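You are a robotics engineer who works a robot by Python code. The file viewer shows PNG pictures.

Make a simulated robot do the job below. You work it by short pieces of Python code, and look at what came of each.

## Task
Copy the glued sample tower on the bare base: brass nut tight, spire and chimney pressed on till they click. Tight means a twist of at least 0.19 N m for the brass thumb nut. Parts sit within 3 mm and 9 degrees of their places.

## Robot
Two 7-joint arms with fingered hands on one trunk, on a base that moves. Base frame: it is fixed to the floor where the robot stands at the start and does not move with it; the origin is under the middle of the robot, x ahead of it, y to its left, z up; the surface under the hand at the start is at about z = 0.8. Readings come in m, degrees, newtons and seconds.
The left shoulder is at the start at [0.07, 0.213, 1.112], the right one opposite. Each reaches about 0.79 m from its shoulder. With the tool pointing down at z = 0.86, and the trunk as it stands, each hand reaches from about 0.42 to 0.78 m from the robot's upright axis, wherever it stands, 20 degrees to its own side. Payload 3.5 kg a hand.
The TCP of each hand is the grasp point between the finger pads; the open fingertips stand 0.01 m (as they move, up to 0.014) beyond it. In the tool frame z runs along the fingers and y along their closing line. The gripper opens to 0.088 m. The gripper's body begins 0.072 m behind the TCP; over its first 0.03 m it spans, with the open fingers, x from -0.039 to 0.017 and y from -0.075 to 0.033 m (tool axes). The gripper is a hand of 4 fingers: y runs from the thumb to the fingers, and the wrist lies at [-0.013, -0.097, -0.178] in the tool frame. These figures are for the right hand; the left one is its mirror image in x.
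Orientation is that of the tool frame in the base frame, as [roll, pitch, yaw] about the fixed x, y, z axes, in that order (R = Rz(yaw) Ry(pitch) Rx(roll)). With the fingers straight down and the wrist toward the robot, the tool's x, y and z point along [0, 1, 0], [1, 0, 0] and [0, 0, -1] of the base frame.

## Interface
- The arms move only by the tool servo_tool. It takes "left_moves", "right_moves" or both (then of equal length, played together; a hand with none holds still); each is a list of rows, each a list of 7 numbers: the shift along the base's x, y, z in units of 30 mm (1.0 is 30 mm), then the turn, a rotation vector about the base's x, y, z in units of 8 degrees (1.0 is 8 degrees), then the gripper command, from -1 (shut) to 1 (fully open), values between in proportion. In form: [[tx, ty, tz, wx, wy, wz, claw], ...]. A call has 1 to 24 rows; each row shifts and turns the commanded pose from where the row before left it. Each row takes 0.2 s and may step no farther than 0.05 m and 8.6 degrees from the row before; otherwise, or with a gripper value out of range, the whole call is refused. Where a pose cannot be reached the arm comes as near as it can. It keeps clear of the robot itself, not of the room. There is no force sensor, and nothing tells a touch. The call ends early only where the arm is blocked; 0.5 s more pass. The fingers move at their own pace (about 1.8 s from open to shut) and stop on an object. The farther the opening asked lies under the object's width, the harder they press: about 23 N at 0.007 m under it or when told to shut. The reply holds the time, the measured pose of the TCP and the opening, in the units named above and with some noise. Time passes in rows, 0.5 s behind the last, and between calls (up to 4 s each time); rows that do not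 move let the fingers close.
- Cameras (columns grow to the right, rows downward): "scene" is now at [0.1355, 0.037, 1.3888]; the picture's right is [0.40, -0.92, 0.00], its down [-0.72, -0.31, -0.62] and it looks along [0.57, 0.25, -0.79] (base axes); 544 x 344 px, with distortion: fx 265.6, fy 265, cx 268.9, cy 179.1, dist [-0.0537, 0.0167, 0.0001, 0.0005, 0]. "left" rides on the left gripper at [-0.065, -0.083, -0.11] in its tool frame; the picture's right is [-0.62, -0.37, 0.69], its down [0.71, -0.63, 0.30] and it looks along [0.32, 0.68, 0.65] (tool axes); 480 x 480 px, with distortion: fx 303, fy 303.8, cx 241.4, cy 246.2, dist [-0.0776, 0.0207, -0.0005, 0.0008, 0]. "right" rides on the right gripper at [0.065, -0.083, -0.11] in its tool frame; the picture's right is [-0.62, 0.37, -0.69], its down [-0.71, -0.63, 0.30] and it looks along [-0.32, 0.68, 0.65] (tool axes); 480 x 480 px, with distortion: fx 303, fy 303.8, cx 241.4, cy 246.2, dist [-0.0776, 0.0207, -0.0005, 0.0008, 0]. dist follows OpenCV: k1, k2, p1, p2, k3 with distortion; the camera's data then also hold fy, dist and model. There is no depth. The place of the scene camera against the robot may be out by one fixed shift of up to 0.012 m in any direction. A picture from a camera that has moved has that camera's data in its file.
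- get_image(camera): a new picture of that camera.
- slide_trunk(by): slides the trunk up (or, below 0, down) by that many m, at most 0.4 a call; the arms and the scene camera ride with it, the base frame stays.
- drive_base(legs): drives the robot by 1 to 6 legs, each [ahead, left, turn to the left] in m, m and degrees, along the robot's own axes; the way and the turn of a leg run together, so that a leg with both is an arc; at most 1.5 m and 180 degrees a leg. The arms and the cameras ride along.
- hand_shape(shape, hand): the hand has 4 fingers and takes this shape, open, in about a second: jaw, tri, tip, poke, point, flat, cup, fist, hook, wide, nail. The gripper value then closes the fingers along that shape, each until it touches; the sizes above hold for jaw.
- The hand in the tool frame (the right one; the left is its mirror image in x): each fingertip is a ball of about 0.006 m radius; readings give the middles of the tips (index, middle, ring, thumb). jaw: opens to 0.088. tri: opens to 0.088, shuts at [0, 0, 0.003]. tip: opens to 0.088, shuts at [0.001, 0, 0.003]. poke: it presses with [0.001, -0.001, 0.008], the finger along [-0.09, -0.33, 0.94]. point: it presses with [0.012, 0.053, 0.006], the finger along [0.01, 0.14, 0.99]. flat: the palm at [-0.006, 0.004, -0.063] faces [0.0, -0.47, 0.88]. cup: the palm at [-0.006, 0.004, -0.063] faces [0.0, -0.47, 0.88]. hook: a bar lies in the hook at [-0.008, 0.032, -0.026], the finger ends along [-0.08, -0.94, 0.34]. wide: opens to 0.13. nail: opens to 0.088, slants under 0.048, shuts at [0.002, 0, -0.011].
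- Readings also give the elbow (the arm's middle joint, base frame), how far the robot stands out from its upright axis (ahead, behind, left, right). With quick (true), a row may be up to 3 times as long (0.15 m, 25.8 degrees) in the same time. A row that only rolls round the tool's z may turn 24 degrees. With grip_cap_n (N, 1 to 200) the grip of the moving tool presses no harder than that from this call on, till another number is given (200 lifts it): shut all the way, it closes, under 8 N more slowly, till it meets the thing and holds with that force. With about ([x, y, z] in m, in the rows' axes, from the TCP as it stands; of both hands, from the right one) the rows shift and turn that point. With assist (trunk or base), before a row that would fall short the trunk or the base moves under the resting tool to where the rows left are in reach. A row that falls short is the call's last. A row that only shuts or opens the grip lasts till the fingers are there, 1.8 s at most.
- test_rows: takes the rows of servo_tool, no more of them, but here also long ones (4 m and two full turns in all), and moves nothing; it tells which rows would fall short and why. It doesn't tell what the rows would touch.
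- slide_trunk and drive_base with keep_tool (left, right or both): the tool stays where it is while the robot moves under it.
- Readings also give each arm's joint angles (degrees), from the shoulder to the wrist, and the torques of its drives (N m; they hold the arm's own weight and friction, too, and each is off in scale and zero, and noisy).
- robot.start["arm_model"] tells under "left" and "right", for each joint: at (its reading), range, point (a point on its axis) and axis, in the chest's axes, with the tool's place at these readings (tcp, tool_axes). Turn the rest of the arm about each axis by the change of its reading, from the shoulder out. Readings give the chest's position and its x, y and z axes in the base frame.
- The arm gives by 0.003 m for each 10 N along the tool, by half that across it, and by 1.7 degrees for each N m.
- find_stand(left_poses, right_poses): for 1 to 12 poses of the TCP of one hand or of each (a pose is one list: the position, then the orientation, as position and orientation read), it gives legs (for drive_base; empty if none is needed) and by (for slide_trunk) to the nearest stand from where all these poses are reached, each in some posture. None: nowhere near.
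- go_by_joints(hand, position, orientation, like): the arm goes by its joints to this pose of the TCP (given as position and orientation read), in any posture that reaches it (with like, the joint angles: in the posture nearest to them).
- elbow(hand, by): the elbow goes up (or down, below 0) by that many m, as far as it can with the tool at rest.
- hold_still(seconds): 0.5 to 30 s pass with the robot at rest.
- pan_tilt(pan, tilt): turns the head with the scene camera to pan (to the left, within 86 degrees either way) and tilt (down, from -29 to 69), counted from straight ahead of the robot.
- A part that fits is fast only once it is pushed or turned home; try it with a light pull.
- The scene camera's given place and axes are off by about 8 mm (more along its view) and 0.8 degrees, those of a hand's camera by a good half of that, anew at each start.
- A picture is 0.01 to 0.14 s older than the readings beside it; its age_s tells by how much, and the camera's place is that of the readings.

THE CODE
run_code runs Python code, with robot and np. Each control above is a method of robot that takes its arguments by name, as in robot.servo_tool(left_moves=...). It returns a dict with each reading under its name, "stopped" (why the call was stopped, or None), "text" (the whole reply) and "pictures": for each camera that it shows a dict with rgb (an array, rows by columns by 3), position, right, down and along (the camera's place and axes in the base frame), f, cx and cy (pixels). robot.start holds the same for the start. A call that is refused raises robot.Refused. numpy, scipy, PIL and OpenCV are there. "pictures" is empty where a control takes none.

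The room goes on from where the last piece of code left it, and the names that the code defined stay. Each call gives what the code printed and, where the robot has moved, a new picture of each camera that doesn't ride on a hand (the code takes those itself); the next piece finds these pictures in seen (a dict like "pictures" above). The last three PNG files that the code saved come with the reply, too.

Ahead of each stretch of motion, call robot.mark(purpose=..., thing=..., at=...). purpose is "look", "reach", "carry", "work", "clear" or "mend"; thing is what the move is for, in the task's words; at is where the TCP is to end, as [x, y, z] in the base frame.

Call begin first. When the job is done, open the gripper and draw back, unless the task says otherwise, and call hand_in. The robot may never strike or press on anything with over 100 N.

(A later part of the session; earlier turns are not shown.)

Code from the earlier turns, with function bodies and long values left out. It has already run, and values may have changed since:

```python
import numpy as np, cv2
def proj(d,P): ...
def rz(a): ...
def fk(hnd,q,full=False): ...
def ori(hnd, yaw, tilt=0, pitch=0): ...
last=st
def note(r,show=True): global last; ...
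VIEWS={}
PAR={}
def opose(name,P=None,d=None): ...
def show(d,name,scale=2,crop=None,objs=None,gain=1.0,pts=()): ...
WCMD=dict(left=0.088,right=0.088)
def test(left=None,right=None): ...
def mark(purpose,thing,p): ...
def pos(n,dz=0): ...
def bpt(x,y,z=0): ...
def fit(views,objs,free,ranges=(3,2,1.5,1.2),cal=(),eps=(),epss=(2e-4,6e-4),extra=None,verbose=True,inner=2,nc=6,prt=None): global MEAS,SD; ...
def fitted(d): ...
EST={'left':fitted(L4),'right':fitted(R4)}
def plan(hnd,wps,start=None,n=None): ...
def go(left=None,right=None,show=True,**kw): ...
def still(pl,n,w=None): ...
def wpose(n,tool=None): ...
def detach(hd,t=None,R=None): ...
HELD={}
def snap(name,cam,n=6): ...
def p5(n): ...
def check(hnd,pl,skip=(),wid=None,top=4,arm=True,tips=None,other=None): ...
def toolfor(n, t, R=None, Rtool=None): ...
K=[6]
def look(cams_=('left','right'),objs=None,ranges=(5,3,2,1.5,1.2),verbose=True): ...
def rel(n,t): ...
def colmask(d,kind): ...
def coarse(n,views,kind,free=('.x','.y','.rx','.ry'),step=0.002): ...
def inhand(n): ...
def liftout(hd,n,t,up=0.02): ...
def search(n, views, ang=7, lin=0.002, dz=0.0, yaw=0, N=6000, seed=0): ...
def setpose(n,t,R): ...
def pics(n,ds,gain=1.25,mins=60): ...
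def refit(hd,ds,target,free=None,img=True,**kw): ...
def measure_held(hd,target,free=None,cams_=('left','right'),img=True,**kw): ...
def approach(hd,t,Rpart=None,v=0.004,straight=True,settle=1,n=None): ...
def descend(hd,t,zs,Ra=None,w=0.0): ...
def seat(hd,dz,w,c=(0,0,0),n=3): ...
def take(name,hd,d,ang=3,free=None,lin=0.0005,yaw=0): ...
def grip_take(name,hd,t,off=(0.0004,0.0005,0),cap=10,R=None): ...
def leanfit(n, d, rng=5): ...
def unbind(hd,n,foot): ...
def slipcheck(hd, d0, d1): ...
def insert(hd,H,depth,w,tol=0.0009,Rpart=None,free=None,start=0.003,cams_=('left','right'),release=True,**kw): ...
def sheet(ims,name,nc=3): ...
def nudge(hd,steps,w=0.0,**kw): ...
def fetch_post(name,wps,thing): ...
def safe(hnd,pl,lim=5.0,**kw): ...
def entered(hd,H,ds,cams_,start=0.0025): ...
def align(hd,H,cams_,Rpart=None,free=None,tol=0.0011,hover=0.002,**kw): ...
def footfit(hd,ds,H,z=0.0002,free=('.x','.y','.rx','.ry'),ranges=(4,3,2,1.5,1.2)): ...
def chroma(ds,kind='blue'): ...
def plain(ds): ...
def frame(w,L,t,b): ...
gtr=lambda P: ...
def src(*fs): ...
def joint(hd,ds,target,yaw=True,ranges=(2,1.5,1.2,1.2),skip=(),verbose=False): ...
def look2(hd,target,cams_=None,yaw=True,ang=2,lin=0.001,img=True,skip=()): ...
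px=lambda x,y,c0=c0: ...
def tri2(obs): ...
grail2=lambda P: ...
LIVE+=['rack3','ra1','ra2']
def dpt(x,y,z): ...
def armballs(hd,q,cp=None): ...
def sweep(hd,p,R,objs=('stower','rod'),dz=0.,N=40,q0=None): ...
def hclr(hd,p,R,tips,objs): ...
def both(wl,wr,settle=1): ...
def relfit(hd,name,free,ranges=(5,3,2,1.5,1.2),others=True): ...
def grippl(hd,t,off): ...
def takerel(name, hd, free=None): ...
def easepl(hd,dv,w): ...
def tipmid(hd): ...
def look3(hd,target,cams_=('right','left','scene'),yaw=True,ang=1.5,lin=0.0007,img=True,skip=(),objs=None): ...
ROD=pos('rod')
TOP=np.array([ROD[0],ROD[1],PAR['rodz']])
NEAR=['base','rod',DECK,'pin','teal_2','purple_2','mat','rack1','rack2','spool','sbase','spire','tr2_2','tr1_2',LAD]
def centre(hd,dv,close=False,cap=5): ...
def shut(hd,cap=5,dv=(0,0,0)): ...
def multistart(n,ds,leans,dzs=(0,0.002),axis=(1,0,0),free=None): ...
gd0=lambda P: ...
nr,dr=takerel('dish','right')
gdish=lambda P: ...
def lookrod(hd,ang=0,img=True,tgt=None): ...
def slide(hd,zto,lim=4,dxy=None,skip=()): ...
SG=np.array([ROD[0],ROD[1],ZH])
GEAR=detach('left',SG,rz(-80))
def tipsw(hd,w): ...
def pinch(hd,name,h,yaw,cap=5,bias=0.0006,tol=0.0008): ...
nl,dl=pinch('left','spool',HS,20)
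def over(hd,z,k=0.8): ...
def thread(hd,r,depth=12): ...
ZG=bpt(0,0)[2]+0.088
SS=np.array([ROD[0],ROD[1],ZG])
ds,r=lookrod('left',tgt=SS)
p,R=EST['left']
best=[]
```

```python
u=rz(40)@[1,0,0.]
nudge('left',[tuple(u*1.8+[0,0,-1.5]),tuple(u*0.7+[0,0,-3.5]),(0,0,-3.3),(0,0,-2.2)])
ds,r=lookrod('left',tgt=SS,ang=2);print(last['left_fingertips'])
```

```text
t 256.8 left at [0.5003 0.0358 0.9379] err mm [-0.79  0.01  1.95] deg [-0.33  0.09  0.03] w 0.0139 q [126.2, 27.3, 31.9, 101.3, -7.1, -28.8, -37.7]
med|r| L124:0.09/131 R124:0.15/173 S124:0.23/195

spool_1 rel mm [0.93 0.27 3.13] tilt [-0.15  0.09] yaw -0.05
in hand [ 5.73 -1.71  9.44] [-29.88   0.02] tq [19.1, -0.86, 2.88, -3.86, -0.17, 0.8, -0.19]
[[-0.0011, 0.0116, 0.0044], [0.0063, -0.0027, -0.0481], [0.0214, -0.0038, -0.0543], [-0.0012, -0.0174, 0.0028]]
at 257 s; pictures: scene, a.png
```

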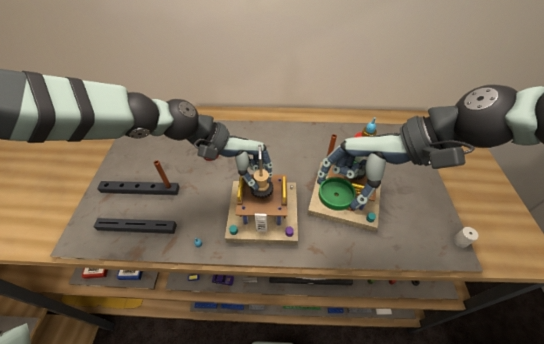

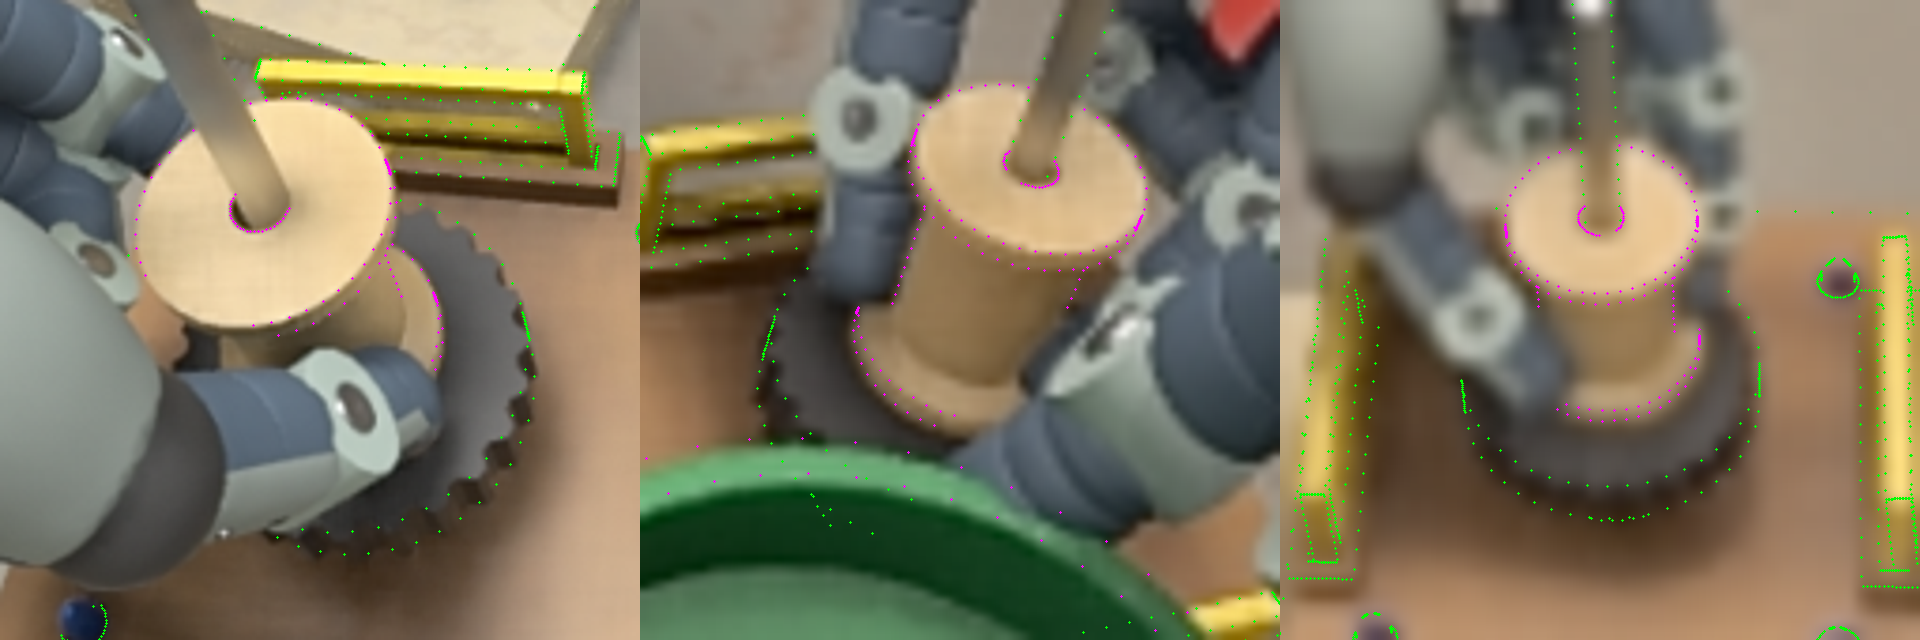

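```python
p,R=EST['left'];p1=p-u*0.0015+[0,0,-0.0012];p2=p1+[0,0,-0.001]
go(left=[(p,R,0.),(p1,R,0.),(p2,R,0.),(p2,R,0.04)])
SPOOL=detach('left',SS,np.eye(3));print(last['left_fingertips'],last['left_joint torques'])
ds=look(('left','right','scene'),objs=[o for o in NEAR if o!='spool'],verbose=False);fit(ds,[SPOOL],p5(SPOOL),ranges=(2,1.5,1.2),prt=[]);rel(SPOOL,bpt(0,0))
NEAR=[o for o in NEAR if o!='spool']+[SPOOL];pics(SPOOL,ds[:2])
x0={k:PAR[k] for k in('base.x','base.y','base.yaw')}
ds2=look(('scene','right'),objs=['mat','rack1','rack2','rack3','sbase','cone','chim','spire','nut','white'],verbose=False);fit(ds2,['base'],list(x0),ranges=(2,1.5,1.2));print(x0);PAR.update(x0)
```

```text
t 259.0 left at [0.5003 0.0351 0.934 ] err mm [ 1.1   0.32 -1.74] deg [ 0.11 -0.03  0.08] w 0.0401 q [125.9, 27.3, 31.7, 101.5, -7.1, -28.4, -38.0]
[[-0.0003, 0.0256, 0.0046], [0.0083, -0.0028, -0.0398], [0.0208, -0.0067, -0.0463], [0.0001, -0.0269, 0.0029]] [20.07, -1.7, 4.47, -2.05, -0.69, 0.04, -0.02]
med|r| L125:0.55/120 R125:0.18/200 S125:0.33/246

spool_2 rel mm [-0.26 -0.82 88.84] tilt [-0.05  0.68] yaw 0.00
med|r| S126:0.17/246 R126:0.08/52
base.x=498.23(0.08)  base.y=36.68(0.13)  base.yaw=0.26(0.08)
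{'base.x': np.float64(0.49833754986605844), 'base.y': np.float64(0.036757785628432245), 'base.yaw': np.float64(0.00621502759667184)}
at 259 s; pictures: scene, a.png, b.png
```

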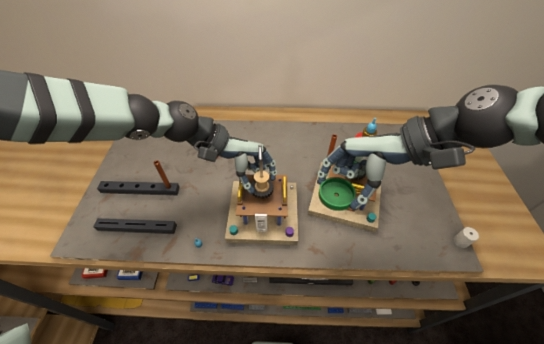

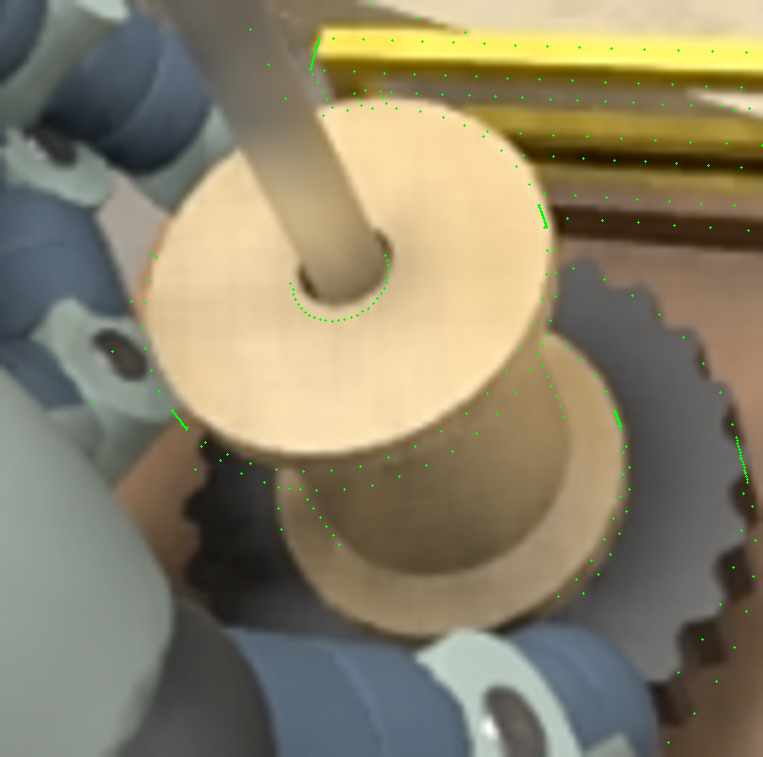

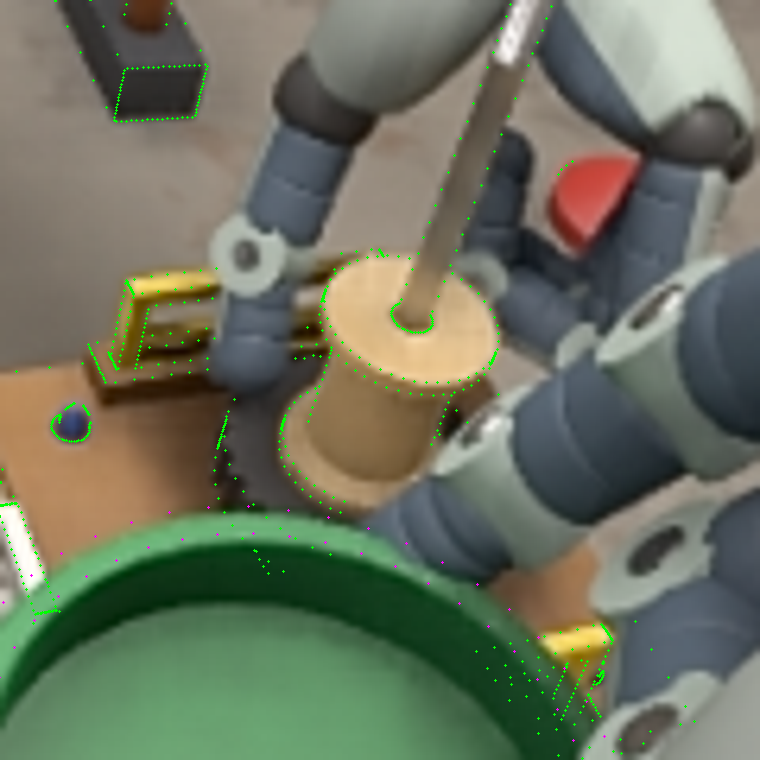

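```python
el=EST['left'][0];Rl=ori('left',-15,0);HC=0.0062;tpl=pos('cone',HC);gl=tpl-Rl@np.array([0,-0.0005,0.003])
print([(yaw,sweep('left',gl,ori('left',yaw,0),objs=('chim','rod'),N=4)) for yaw in(-30,-15,0)])
print([(yaw,sweep('left',TOP+[0,0,0.02],ori('left',yaw,0),objs=('stower',),N=4)) for yaw in(-70,-45,-20)])
wl=[dict(p=el+u*0.012+[0,0,0.014],v=0.010,r=0.008),dict(p=el+u*0.06+[0,0,0.035],v=0.025,r=0.025),dict(p=gl+[-0.01,-0.008,0.07],R=Rl,w=0.07,v=0.04)]
pl=plan('left',wl);safe('left',pl,1.5,top=6);test(left=pl)
mark('reach','red cone',gl);go(left=pl)
note(robot.hand_shape(shape='tri',hand='left'),False);WCMD['left']=0.088;print(last['left_fingertips'])
dl=relfit('left','cone',('.x','.y'),ranges=(3,2,1.5,1.2));show(dl,'a.png',2,gain=1.2)
```

```text
[(-30, [(np.float64(1.153), np.float64(0.33), 49, 39), (np.float64(1.165), np.float64(0.31), 45, 39), (np.float64(1.176), np.float64(0.29), 41, 39)]), (-15, [(np.float64(1.161), np.float64(0.32), 48, 40), (np.float64(1.177), np.float64(0.3), 43, 40), (np.float64(1.188), np.float64(0.29), 39, 40)]), (0, [(np.float64(1.163), np.float64(0.31), 45, 51), (np.float64(1.183), np.float64(0.28), 40, 51), (np.float64(1.192), np.float64(0.27), 36, 51)])]
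[(-70, [(np.float64(1.312), np.float64(0.33), 28, 292), (np.float64(1.338), np.float64(0.31), 21, 292), (np.float64(1.35), np.float64(0.11), 1, 292), (np.float64(1.36), np.float64(0.28), 15, 292)]), (-45, [(np.float64(1.326), np.float64(0.33), 24, 288), (np.float64(1.355), np.float64(0.3), 16, 288), (np.float64(1.376), np.float64(0.27), 10, 288)]), (-20, [(np.float64(1.343), np.float64(0.29), 22, 273), (np.float64(1.373), np.float64(0.26), 12, 273), (np.float64(1.388), np.float64(0.23), 6, 273)])]
left rows 11 margin 40 err 0.0000 [('gear_4', 2.7, 0, 21), ('spool_2', 5.0, 0, 10), ('rod', 15.2, 0, 10), ('deck_10', 15.9, 0, 10), ('ra2_2', 17.7, 0, 21), ('ra1_4', 19.2, 0, 8)]
left every row is in reach
left fingertips at the last pose, as now bent (base frame): [[0.58, 0.441, 0.887], [0.55, 0.445, 0.93], [0.545, 0.458, 0.937], [0.528, 0.434, 0.887]]
t 261.7 left at [0.6818 0.1913 0.8906] err mm [ 1.6  -0.79 -0.52] deg [-0.73 -0.02 -0.36] w 0.0731 q [122.4, 16.9, 19.7, 79.5, 9.2, -9.5, -30.9]
[[-0.0067, 0.0494, 0.0018], [0.0075, 0.0434, 0.0045], [0.0208, -0.0067, -0.0463], [0.0003, -0.0489, 0.0025]]
L127 med 0.06 n 17 eps [ 0.4  0.3 -0.1 -0.4  0.3  0. ] sd [0.74 0.95 1.07 1.72 1.74 0.75]
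    left fit-plan mm [ 1.41 -1.38 -1.1 ] deg [-0.77  0.05 -0.32]
med|r| L127:0.19/150
cone.x=689.65(0.04)  cone.y=199.09(0.04)
at 263 s; pictures: scene, a.png
```

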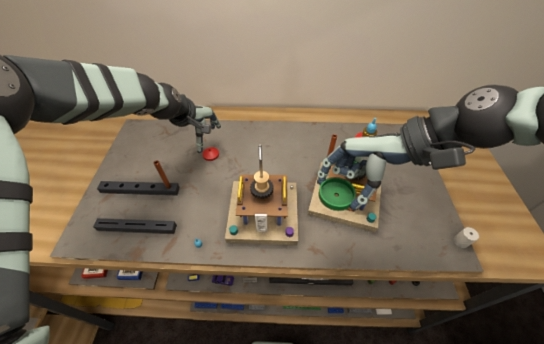

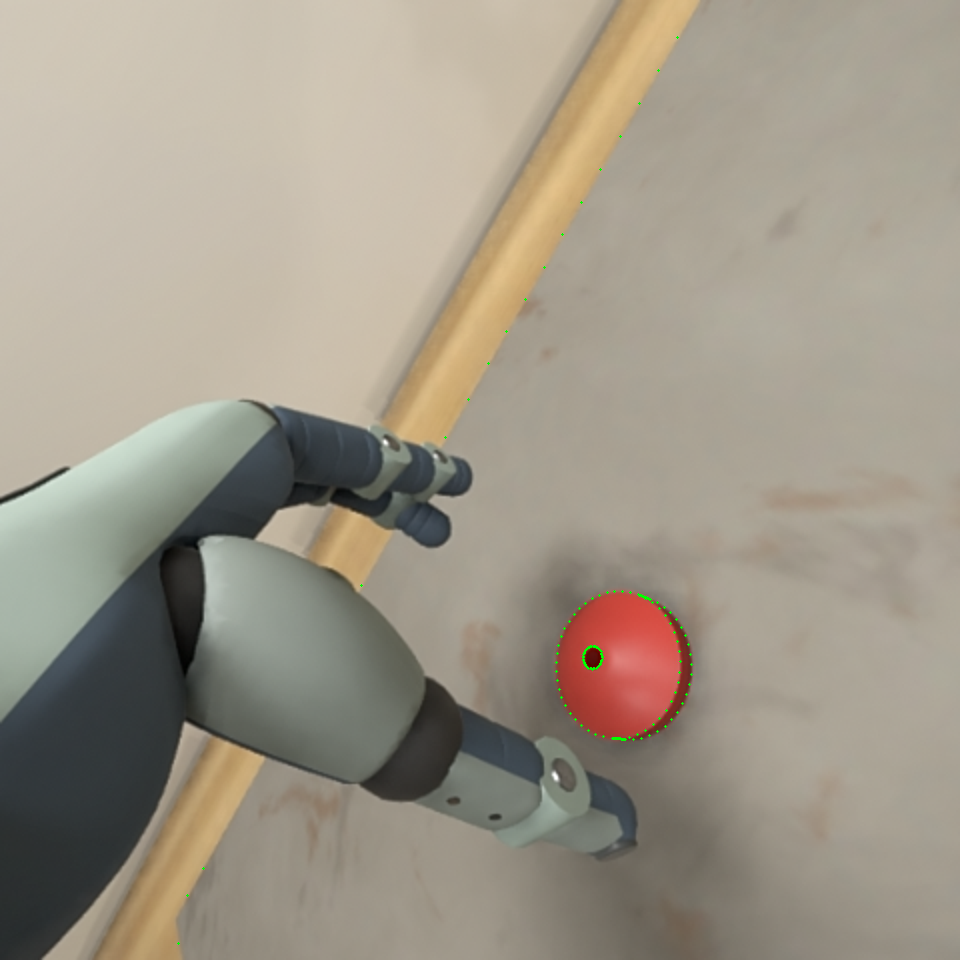

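```python
def tipmid(hd):
    T=np.array(last[hd+'_fingertips']);k={'tri':2,'jaw':3}.get(last[hd+'_shape'],1);return EST[hd][0]+EST[hd][1]@((T[:k].mean(0)+T[3])/2)
tpl=pos('cone',HC);gl=tpl-Rl@np.array([0,0.0003,0.003])
pl=still(plan('left',[dict(p=gl+[0,0,0.022],R=Rl,w=0.06,v=0.02,r=0.008),dict(p=gl+[0,0,0.0035],v=0.01)]),1);safe('left',pl,2,top=4);go(left=pl)
dl=relfit('left','cone',('.x','.y'),ranges=(3,2,1.5,1.2));pics('cone',[dl]);r=pos('cone',HC)-tipmid('left');print('target - tips',r*1e3,rz(15)@r*1e3,last['left_fingertips'],last['left_joint torques'])
d2,=look(('scene',),objs=NEAR,verbose=False);uv=proj(d2,tpl[None])[0];T=np.array(last['left_fingertips'])@EST['left'][1].T+EST['left'][0]
show(d2,'b.png',14,(uv[0]-28,uv[1]-28,uv[0]+28,uv[1]+22),objs=['cone'],pts=[(proj(d2,T),'yellow')],gain=1.2)
```

```text
left rows 7 margin 39 err 0.0000 [('mat', 2.2, 5, 32), ('cone', 3.7, 5, 32), ('chim', 43.6, 5, 100), ('deck_10', 69.9, 5, 67)]
t 264.5 left at [0.6877 0.1996 0.8247] err mm [-1.65  0.4   0.01] deg [ 0.33 -0.24  0.08] w 0.06 q [112.6, 15.7, 18.7, 73.9, 6.2, -5.1, -31.8]
L128 med 0.08 n 10 eps [-0.4 -0.2 -0.1  0.2 -0.3 -0.2] sd [0.77 1.1  1.16 1.94 1.85 1.56]
    left fit-plan mm [-1.43  0.39  0.44] deg [ 0.32 -0.26  0.09]
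med|r| L128:0.14/116
cone.x=689.82(0.04)  cone.y=199.85(0.04)
target - tips [ 1.41    0.2637 -3.1181] [ 1.2937  0.6196 -3.1181] [[-0.0069, 0.0372, 0.0045], [0.0084, 0.0348, 0.0032], [0.0214, -0.0057, -0.046], [-0.0005, -0.0351, 0.0038]] [23.2, -1.52, 2.57, -3.44, -0.24, 0.28, 0.03]
at 264 s; pictures: scene, a.png, b.png
```

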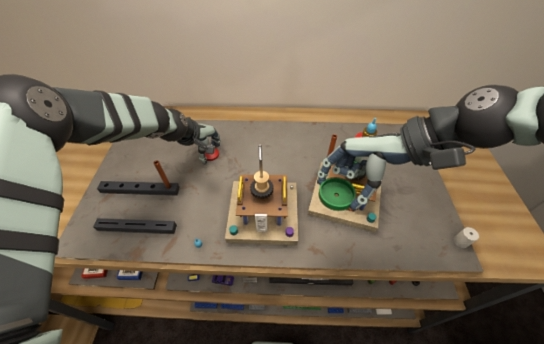

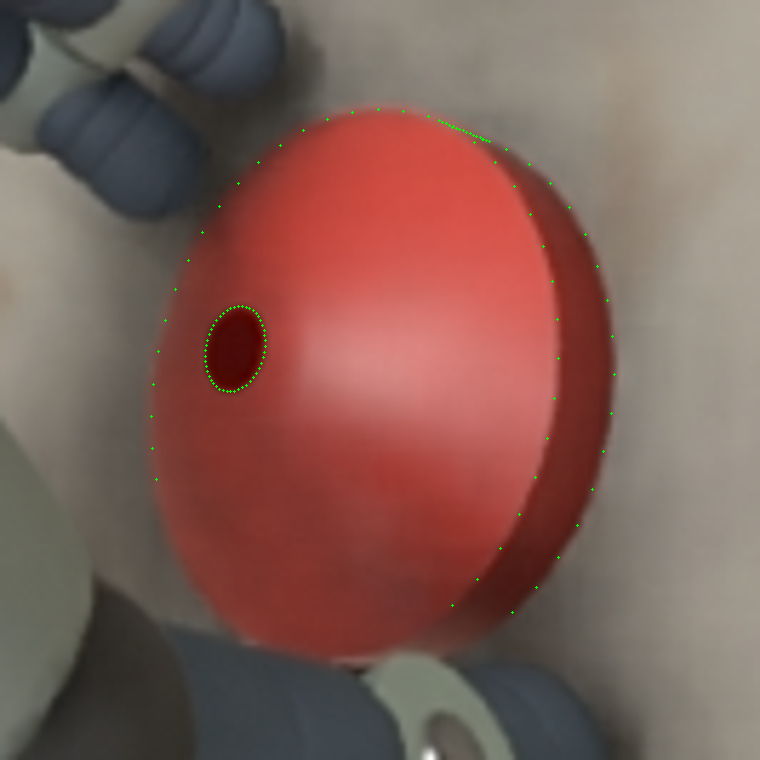

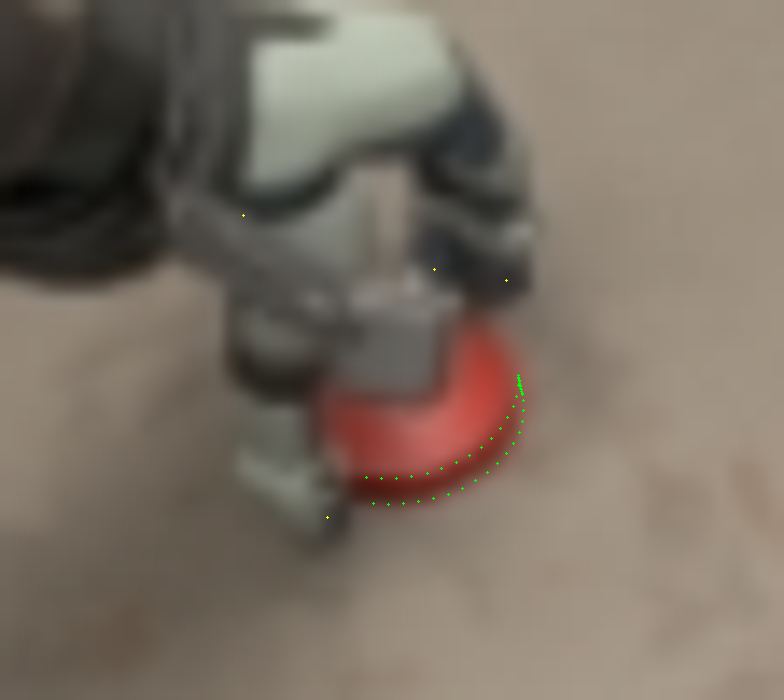

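```python
centre('left',np.array([0.0010,0.0004,-0.0036]))
print(last['left_joint torques'])
dl=relfit('left','cone',('.x','.y'),ranges=(3,2,1.5,1.2));r=pos('cone',HC)-tipmid('left');print('target - tips',r*1e3,rz(15)@r*1e3)
q=np.array(last['left_joint angles']);pp,RR,P,A=fk('left',q,True);print(np.round(np.cross(A,pp-P)[:,2],3))
```

```text
t 265.2 left at [0.6884 0.2002 0.8216] err mm [-0.49  0.2   0.09] deg [-0.02 -0.07  0.01] w 0.0609 q [112.0, 15.7, 18.6, 73.4, 5.9, -5.0, -31.9]
[22.86, -0.41, 2.1, -2.88, -0.25, 0.26, -0.02]
L130 med 0.08 n 10 eps [-0.5 -0.3 -0.2  0.3 -0.3 -0.3] sd [0.77 1.1  1.16 1.94 1.85 1.6 ]
    left fit-plan mm [-0.18  0.19  0.69] deg [-0.03 -0.1   0.02]
med|r| L130:0.15/117
cone.x=689.56(0.04)  cone.y=200.30(0.04)
target - tips [ 1.6308 -0.0606 -0.9002] [ 1.5909  0.3636 -0.9002]
[ 0.586  0.005  0.169 -0.274 -0.081  0.08   0.008]
at 265 s; pictures: scene
```

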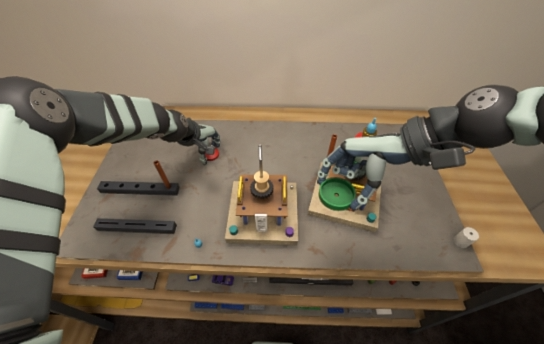

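```python
p,R=EST['left'];q=p+[0.0007,-0.0001,-0.0015];w=WCMD['left']
go(left=[(p,R,w),(q,R,w),(q,R,w),(q,R,0.0)],grip_cap_n=8);print(last['left_fingertips'],last['left_joint torques'])
nl,dl=takerel('cone','left');fit([dl],[nl],[nl+k for k in('.x','.y')],ranges=(4,3,2,1.5,1.2));print('part - tips',np.round(rz(15)@(wpose(nl)[0]+[0,0,HC]-tipmid('left'))*1e3,2));pics(nl,[dl])
```

```text
t 266.3 left at [0.6889 0.2004 0.8214] err mm [-0.57  0.34  0.73] deg [0.01 0.07 0.01] w 0.0507 q [111.8, 15.6, 18.6, 73.0, 5.9, -5.3, -31.9]
[[-0.0068, 0.0289, 0.0026], [0.0077, 0.0301, 0.0032], [0.0214, -0.0057, -0.046], [0.0004, -0.0336, 0.0031]] [21.13, -1.4, 1.87, -2.74, -0.08, 0.08, -0.01]
L131 med 0.07 n 10 eps [-0.5 -0.3 -0.2  0.3 -0.4 -0.2] sd [0.77 1.1  1.16 1.94 1.85 1.61]
    left fit-plan mm [-0.25  0.33  1.36] deg [-0.    0.04  0.01]
cone_1 origin in hand [-0.05  0.34 10.09] axis at tips [-0.    0.37] lean [0.36 0.23]
med|r| L131:0.16/115
cone_1.x=0.25(0.04)  cone_1.y=0.08(0.04)
part - tips [ 2.64 -0.28 -0.88]
at 266 s; pictures: scene, a.png
```

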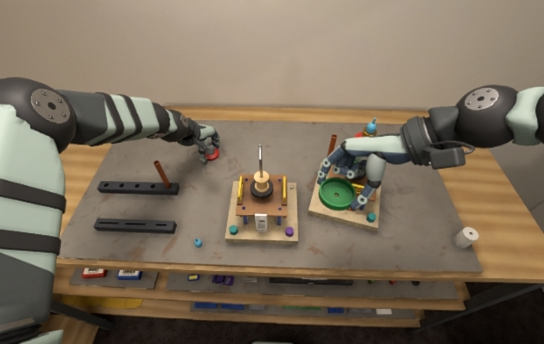

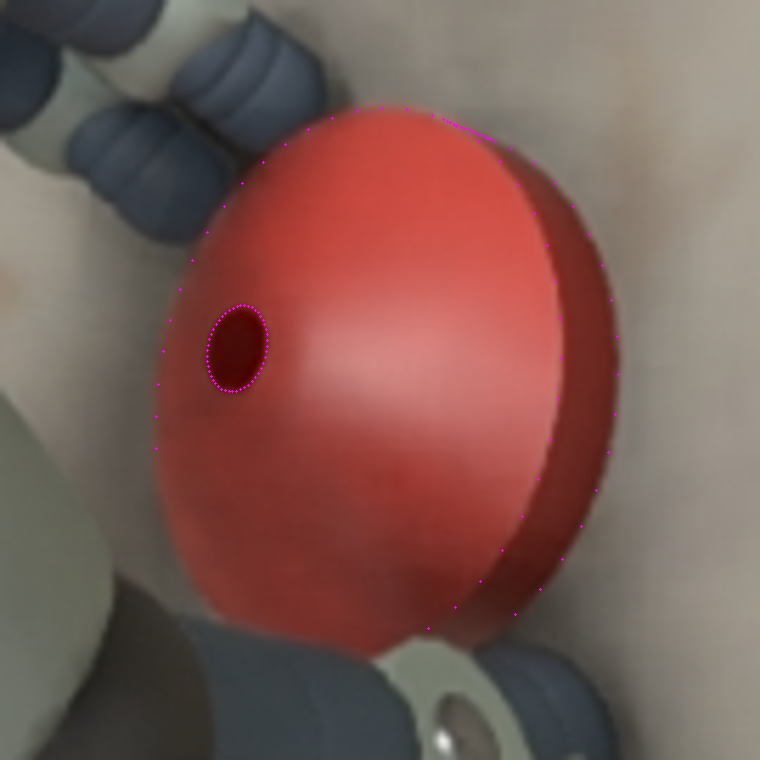

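```python
CONE=detach('left')
p,R=EST['left'];q=p+[0,0,0.0012]
go(left=[(p,R,0.),(q,R,0.),(q,R,0.),(q,R,0.),(q,R,0.0)]);print(last['left_fingertips'],last['left_joint torques'])
nl,dl=takerel(CONE,'left');fit([dl],[nl],[nl+k for k in('.x','.y')],ranges=(4,3,2,1.5,1.2));print('part - tips',np.round(rz(15)@(wpose(nl)[0]+[0,0,HC]-tipmid('left'))*1e3,2));pics(nl,[dl])
```

```text
t 267.6 left at [0.6903 0.2002 0.8224] err mm [ 1.1  -0.17 -0.79] deg [ 0.06  0.03 -0.01] w 0.0403 q [111.9, 15.6, 18.6, 73.1, 5.9, -5.2, -31.9]
[[-0.0067, 0.0242, 0.0034], [0.0089, 0.0247, 0.0031], [0.0205, -0.0062, -0.0512], [-0.0001, -0.0312, 0.0016]] [22.51, -0.29, 1.59, -2.33, -0.12, 0.09, -0.07]
L132 med 0.11 n 10 eps [ 0.3  0.2  0.1 -0.   0.4 -0.6] sd [0.77 1.1  1.16 1.94 1.85 1.61]
    left fit-plan mm [ 0.89 -0.21 -1.2 ] deg [0.03 0.05 0.  ]
cone_3 origin in hand [ 0.06 -0.34 10.08] axis at tips [ 0.11 -0.32] lean [0.37 0.18]
med|r| L132:0.16/110
cone_3.x=-1.38(0.04)  cone_3.y=1.06(0.04)
part - tips [ 1.45  0.28 -1.45]
at 268 s; pictures: scene, a.png
```

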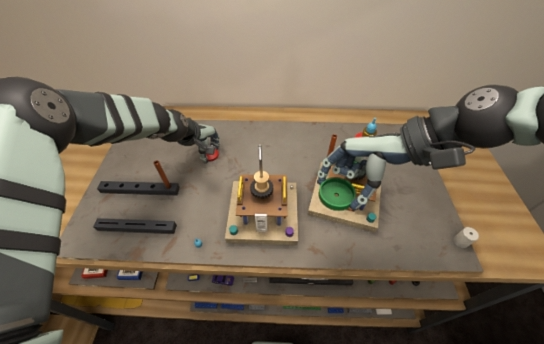

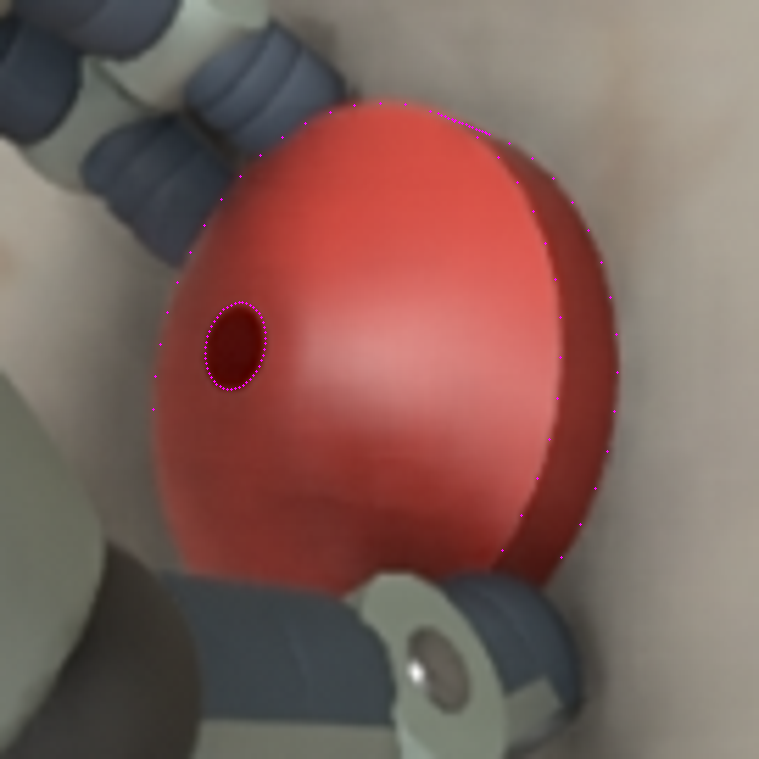

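```python
el=EST['left'][0];WL=np.array([0.425,0.15,1.055]);RWL=ori('left',-70,0)
mark('carry','red cone',WL)
go(left=plan('left',[dict(p=el+[0,0,0.012],v=0.006,r=0.004),dict(p=el+[-0.003,0,0.027],v=0.012)]))
d0=dl;K[0]+=1;dl=snap('L%d'%K[0],'left',n=5);dl['tool']['left']=fitted(dl);slipcheck('left',d0,dl);print(last['left_fingertips']);pics(nl,[dl])
el=EST['left'][0];a,Ra=toolfor(nr,TOP+[0,0,0.007],Rtool=ori('right',42,33))
wl=[dict(p=[0.62,0.18,1.02],R=ori('left',-35,0),v=0.035,r=0.07),dict(p=WL,R=RWL,v=0.04)]
wr=[dict(p=[0.465,-0.01,1.085],R=Ra,v=0.03,r=0.03),dict(p=a+[-0.004,-0.005,0.012],v=0.02,r=0.01),dict(p=a,v=0.008)]
pL,pR=both(wl,wr,1);check('left',pL,top=4,other=pR);check('right',pR,top=5,other=pL);test(pL,pR)
```

```text
t 269.1 left at [0.6865 0.2    0.8476] err mm [-0.56 -0.2  -1.39] deg [-0.   -0.09  0.02] w 0.0403 q [116.0, 17.1, 20.3, 76.1, 8.7, -6.2, -32.9]
slip px median 0.21 75% 0.33 n 110
[[-0.0067, 0.0242, 0.0034], [0.0089, 0.0247, 0.0031], [0.021, -0.0034, -0.0548], [-0.0001, -0.0312, 0.0016]]
left rows 12 margin 0 err 0.0000 [('mat', 34.2, 0, 21), ('OTHER', 62.1, 8, 15), ('chim', 67.9, 0, 54), ('rod', 83.6, 8, 15)]
right rows 12 margin 21 err 0.0000 [('rod', 10.0, 10, 'part'), ('OTHER', 58.7, 8, 'part'), ('stower', 79.9, 0, 33), ('spool_2', 94.9, 10, 'part'), ('ra2_2', 124.1, 0, 21)]
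left every row is in reach
left fingertips at the last pose, as now bent (base frame): [[0.345, 0.279, 1.051], [0.356, 0.289, 1.051], [0.347, 0.318, 1.109], [0.313, 0.324, 1.052]]
right every row is in reach
right fingertips at the last pose, as now bent (base frame): [[0.458, 0.25, 1.061], [0.474, 0.204, 1.101], [0.487, 0.195, 1.098], [0.432, 0.192, 1.063]]
at 269 s; pictures: scene, a.png
```

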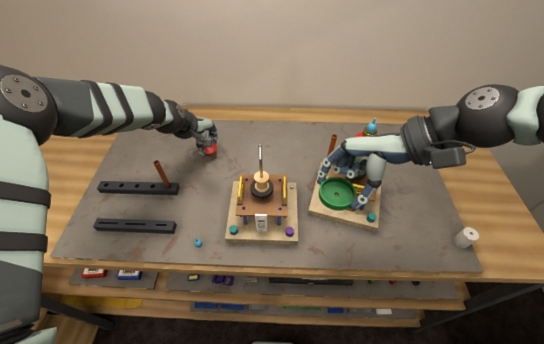

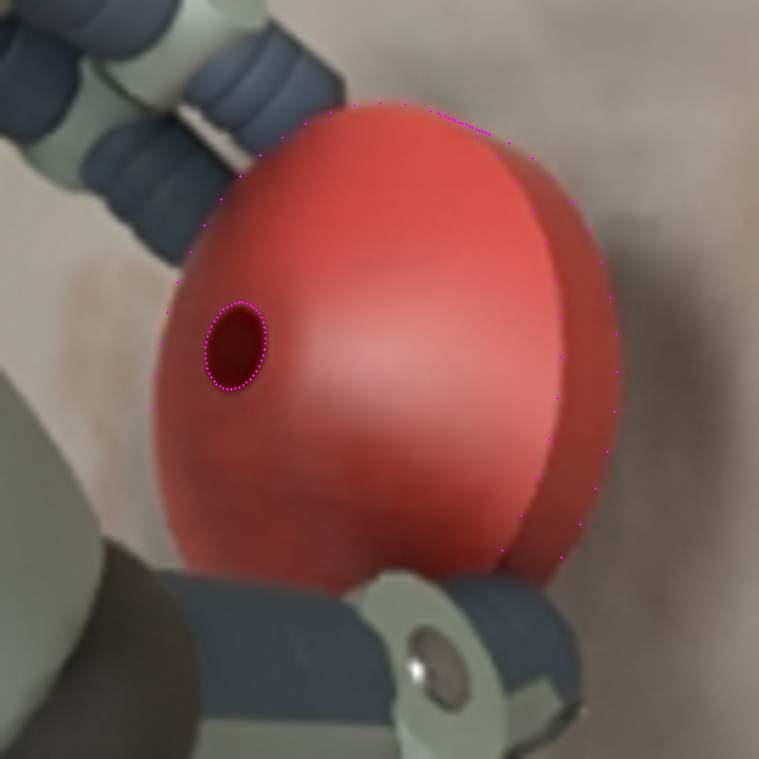

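```python
WL=np.array([0.455,0.175,1.045]);RWL=ori('left',-82,0)
wl=[dict(p=[0.62,0.19,1.01],R=ori('left',-40,0),v=0.035,r=0.07),dict(p=WL,R=RWL,v=0.04)]
pL,pR=both(wl,wr,1);safe('left',pL,15,top=3,other=pR);safe('right',pR,8,top=3,other=pL)
mark('carry','green dish',a-[0,0,0.095]);go(pL,pR)
ds,r=lookrod('right',ang=3)
fit(ds,[nl],p5(nl),ranges=(3,2,1.5,1.2),prt=[]);rel(nl,TOP);print(opose(nl)[0]*1e3,last['left_fingertips']);show(ds[1],'b.png',2,gain=1.2);pics(nl,[ds[0]]*3) if False else None
uv=proj(ds[0],wpose(nl)[0][None])[0];show(ds[0],'c.png',7,(uv[0]-60,uv[1]-60,uv[0]+60,uv[1]+40),gain=1.2)
```

```text
left rows 12 margin 7 err 0.0000 [('mat', 34.3, 0, 21), ('chim', 67.6, 0, 54), ('OTHER', 77.8, 9, 15)]
right rows 12 margin 21 err 0.0000 [('rod', 10.0, 10, 'part'), ('OTHER', 75.1, 9, 'part'), ('stower', 79.9, 0, 33)]
t 272.5 left at [0.454  0.1745 1.0454] err mm [-1.05 -0.46  0.4 ] deg [-0.21 -0.02  0.27] w 0.0403 q [164.4, 31.4, 8.7, 113.6, -6.7, -47.8, -77.8]
t 272.5 right at [0.497  0.034  1.0648] err mm [-1.79 -0.96  1.92] deg [-0.07 -0.15  0.2 ] w 0.0531 q [130.6, 29.0, 59.8, 100.8, 19.3, -29.1, -23.8]
med|r| R134:0.13/132 L134:0.26/143 S134:0.27/150

dish_1 rel mm [-1.19 -2.9   8.53] tilt [-0.04  0.99] yaw 37.07
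in hand [-4.85  0.32  8.82] [31.77  0.29] tq [15.89, -0.13, 4.16, -3.23, -1.0, 0.1, 0.03]
med|r| R134:0.35/43 L134:0.15/110 S134:0.26/116

cone_3 rel mm [-44.75 141.02 -10.28] tilt [0.63 0.43] yaw -66.89
[ 0.6394 -2.3521  9.6554] [[-0.0067, 0.0242, 0.0034], [0.0089, 0.0247, 0.0031], [0.021, -0.0034, -0.0548], [-0.0001, -0.0312, 0.0016]]
at 272 s; pictures: scene, a.png, b.png, c.png
```

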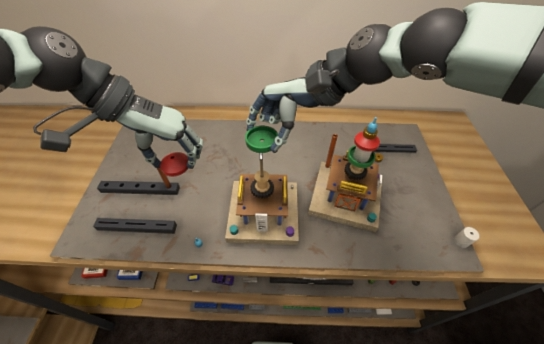

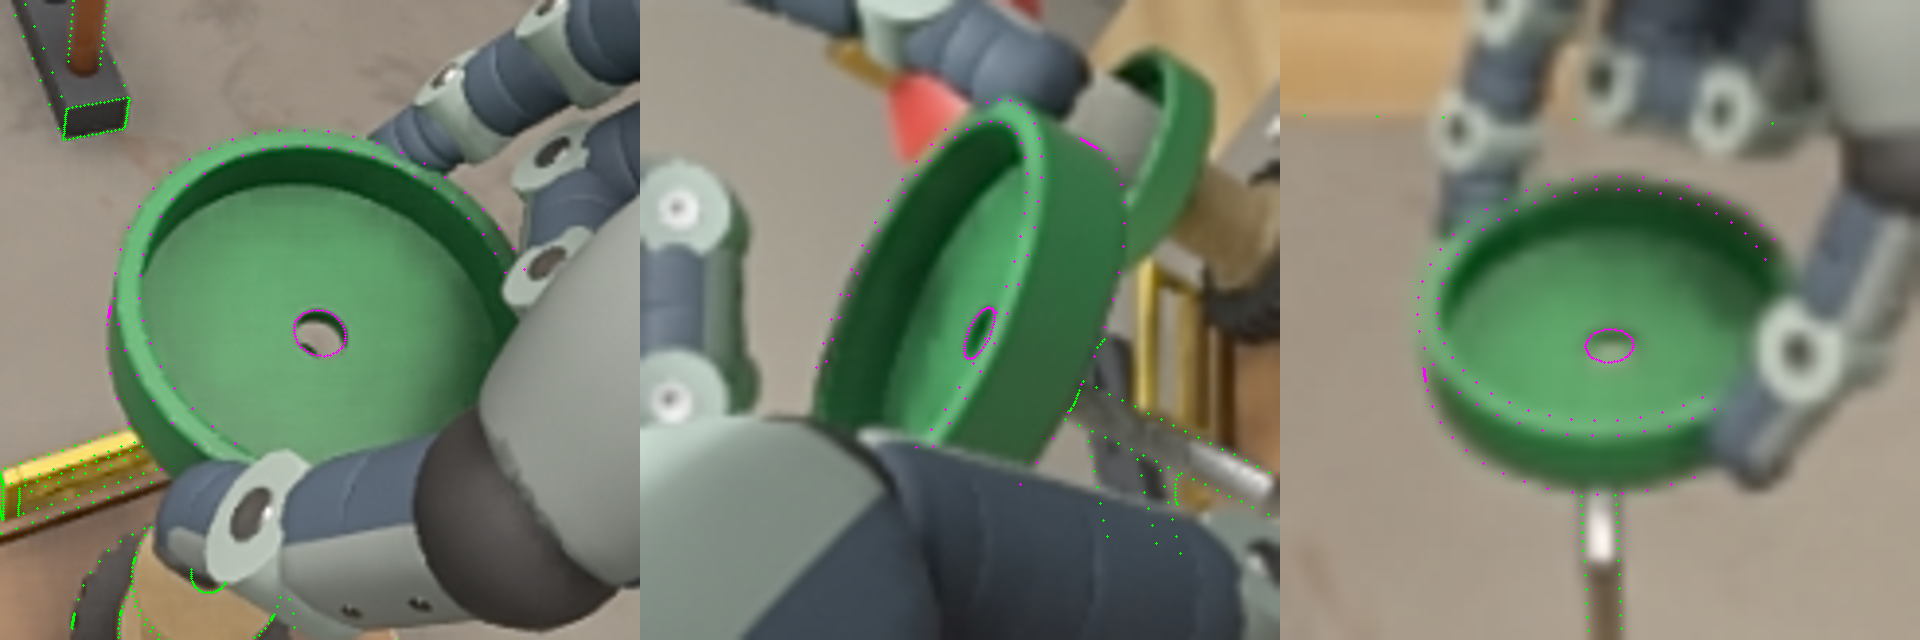

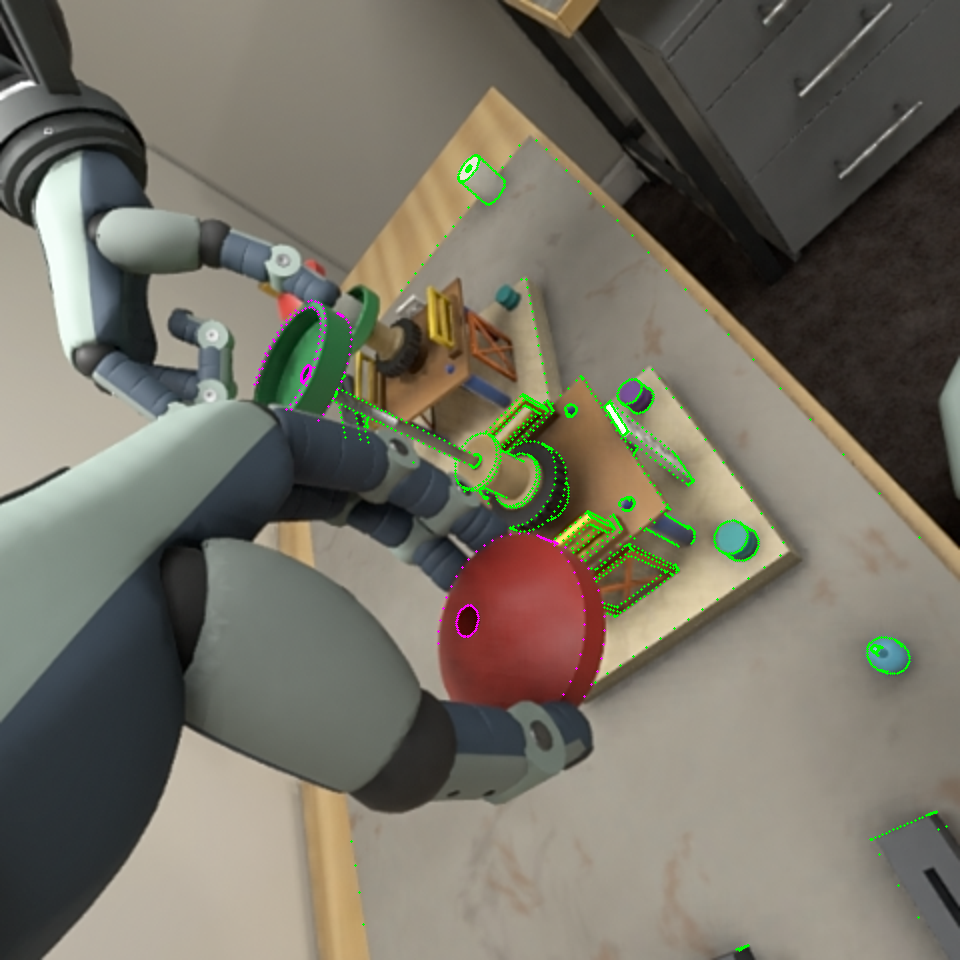

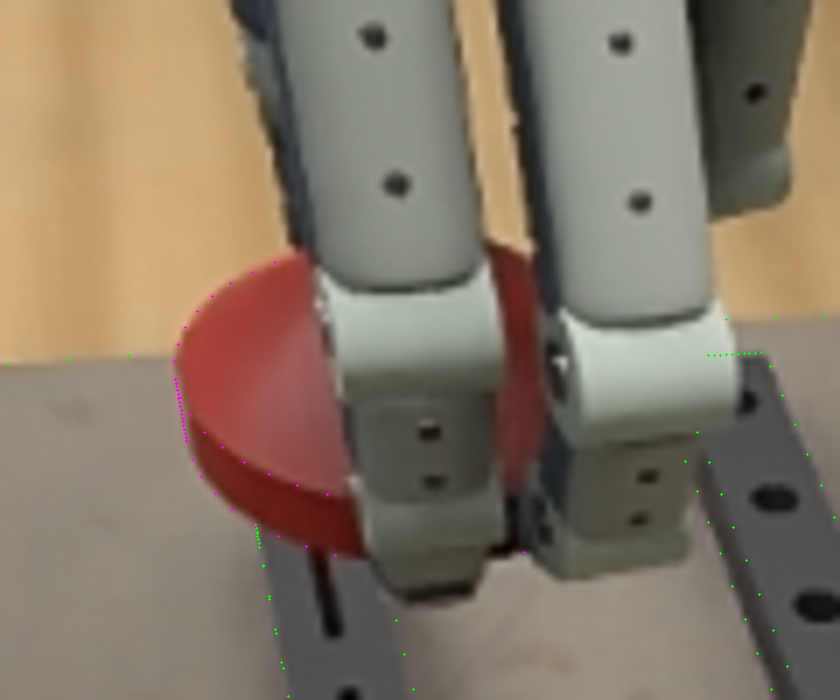

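```python
NEARX=NEAR
def lookrod(hd,ang=0,img=True,tgt=None):
    oh='left' if hd=='right' else 'right'
    ds,r=look3(hd,TOP if tgt is None else tgt,(hd,oh,'scene'),yaw=False,ang=ang,objs=NEAR+[o for o in('chim','rack3','nut','white') if o in LIVE],img=False)
    if img:
        n=HELD[hd];c=wpose(n)[0]+[0,0,0.008];ims=[]
        for d in ds:
            uv=proj(d,c[None])[0];s=int(np.clip(0.045*290/np.linalg.norm(c-d['p']),25,100))
            ims.append(show(d,None,320/s,(int(uv[0])-s,int(uv[1])-s,int(uv[0])+s,int(uv[1])+s),gain=1.3).resize((640,640)))
        sheet(ims,'a.png',3)
    return ds,r
over('right',0.001);ds,r=lookrod('right',img=False)
if np.hypot(*r[:2])<0.0016:
    thread('right',r,9);ds,r=lookrod('right')
```

```text
t 273.2 right at [0.4966 0.0361 1.0546] err mm [-1.78  0.86 -2.06] deg [-0.06  0.01  0.04] w 0.0531 q [129.2, 29.3, 59.6, 101.5, 18.1, -27.6, -24.2]
med|r| R135:0.16/132 L135:0.20/136 S135:0.22/151

dish_1 rel mm [-0.93 -0.89  1.13] tilt [ 0.18 -0.18] yaw 37.08
in hand [-4.86  0.37  8.85] [31.56  0.34] tq [16.46, -1.11, 4.25, -2.92, -1.14, 0.17, 0.09]
t 274.5 right at [0.4967 0.035  1.0445] err mm [-1.74 -0.67 -2.19] deg [-0.04 -0.02  0.  ] w 0.0531 q [127.1, 29.7, 60.4, 101.8, 19.0, -26.2, -25.8]
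med|r| R136:0.19/118 L136:0.31/122 S136:0.32/136

dish_1 rel mm [ -0.27  -0.45 -10.31] tilt [ 0.08 -0.12] yaw 37.09
in hand [-4.88  0.44  8.97] [31.59  0.29] tq [16.42, -0.66, 4.24, -3.25, -0.95, 0.14, -0.01]
at 275 s; pictures: scene, a.png
```

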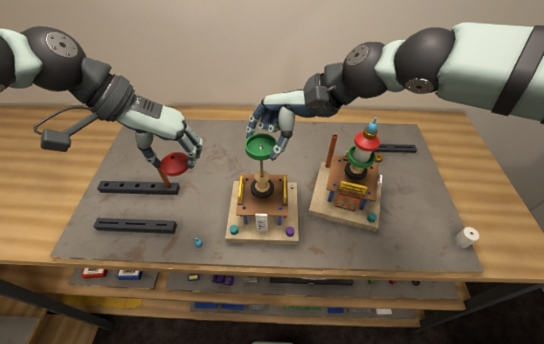

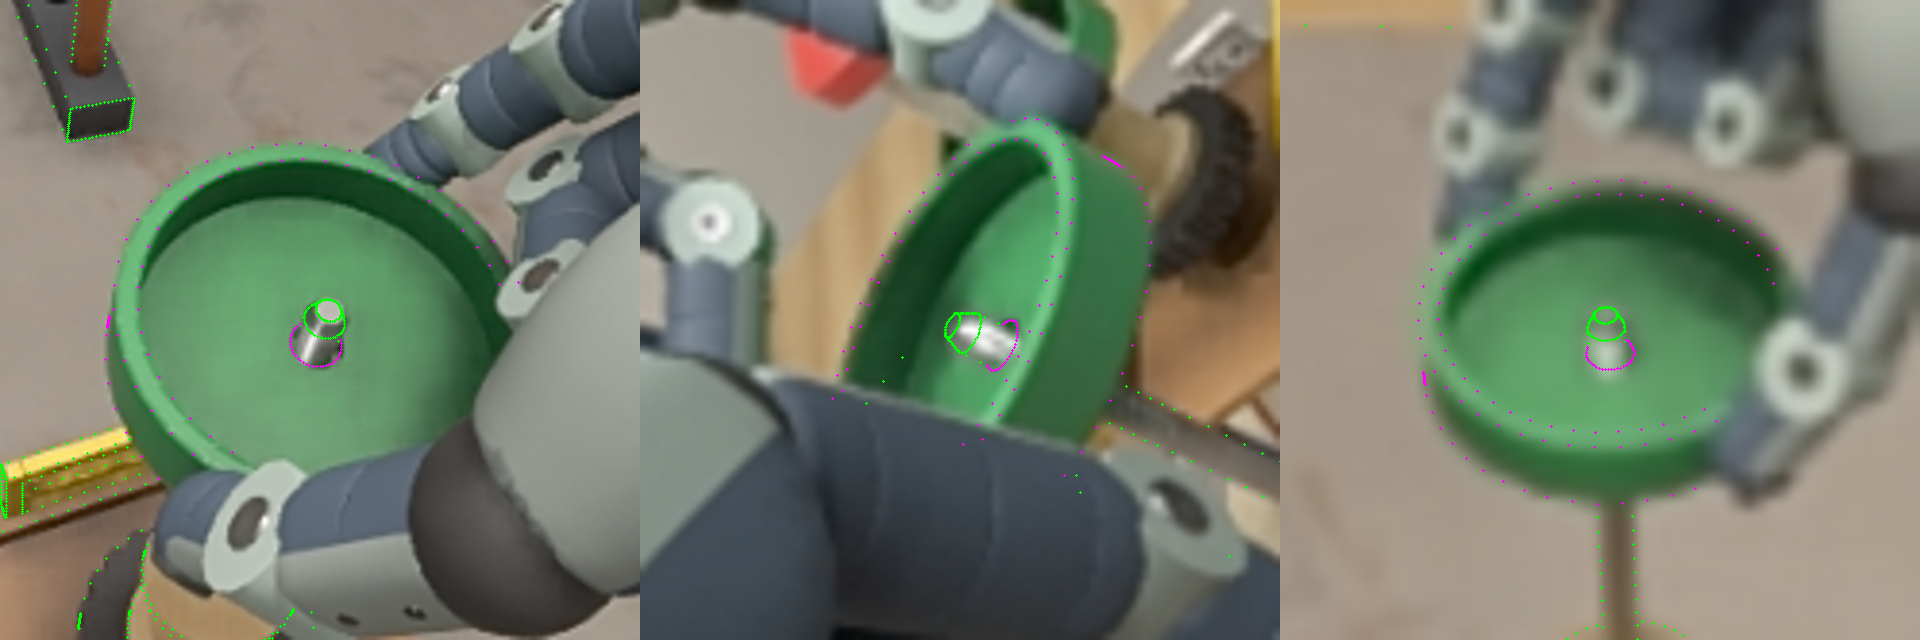

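```python
ZS=bpt(0,0)[2]+0.1224;SD_=np.array([ROD[0],ROD[1],ZS]);p,R=EST['right']
s=[x[3] for x in sweep('right',p-[0,0,0.078],R,N=8)];print(s);assert min(s)>15
slide('right',ZS+0.004,lim=2)
ds,r=lookrod('right',tgt=SD_,ang=2)
```

```text
[25, 25, 25, 25, 25, 25, 25, 25]
right rows 7 margin 41 err 0.0000 [('spool_2', 6.5, 6, 'part'), ('stower', 27.6, 6, 100), ('gear_4', 38.7, 6, 'part'), ('ra1_4', 41.3, 6, 'part')]
t 276.3 right at [0.4978 0.0357 0.9732] err mm [-0.71  0.12  0.9 ] deg [-0.02  0.12  0.  ] w 0.0531 q [119.8, 28.8, 56.2, 103.7, 14.3, -18.5, -30.7]
med|r| R137:0.24/113 L137:0.20/124 S137:0.26/139

dish_1 rel mm [-0.24  0.15  5.63] tilt [-0.43 -0.5 ] yaw 37.11
in hand [-4.91  0.37  8.96] [31.7  -0.43] tq [16.91, -1.37, 4.74, -2.84, -1.12, 0.0, 0.04]
at 276 s; pictures: scene, a.png
```

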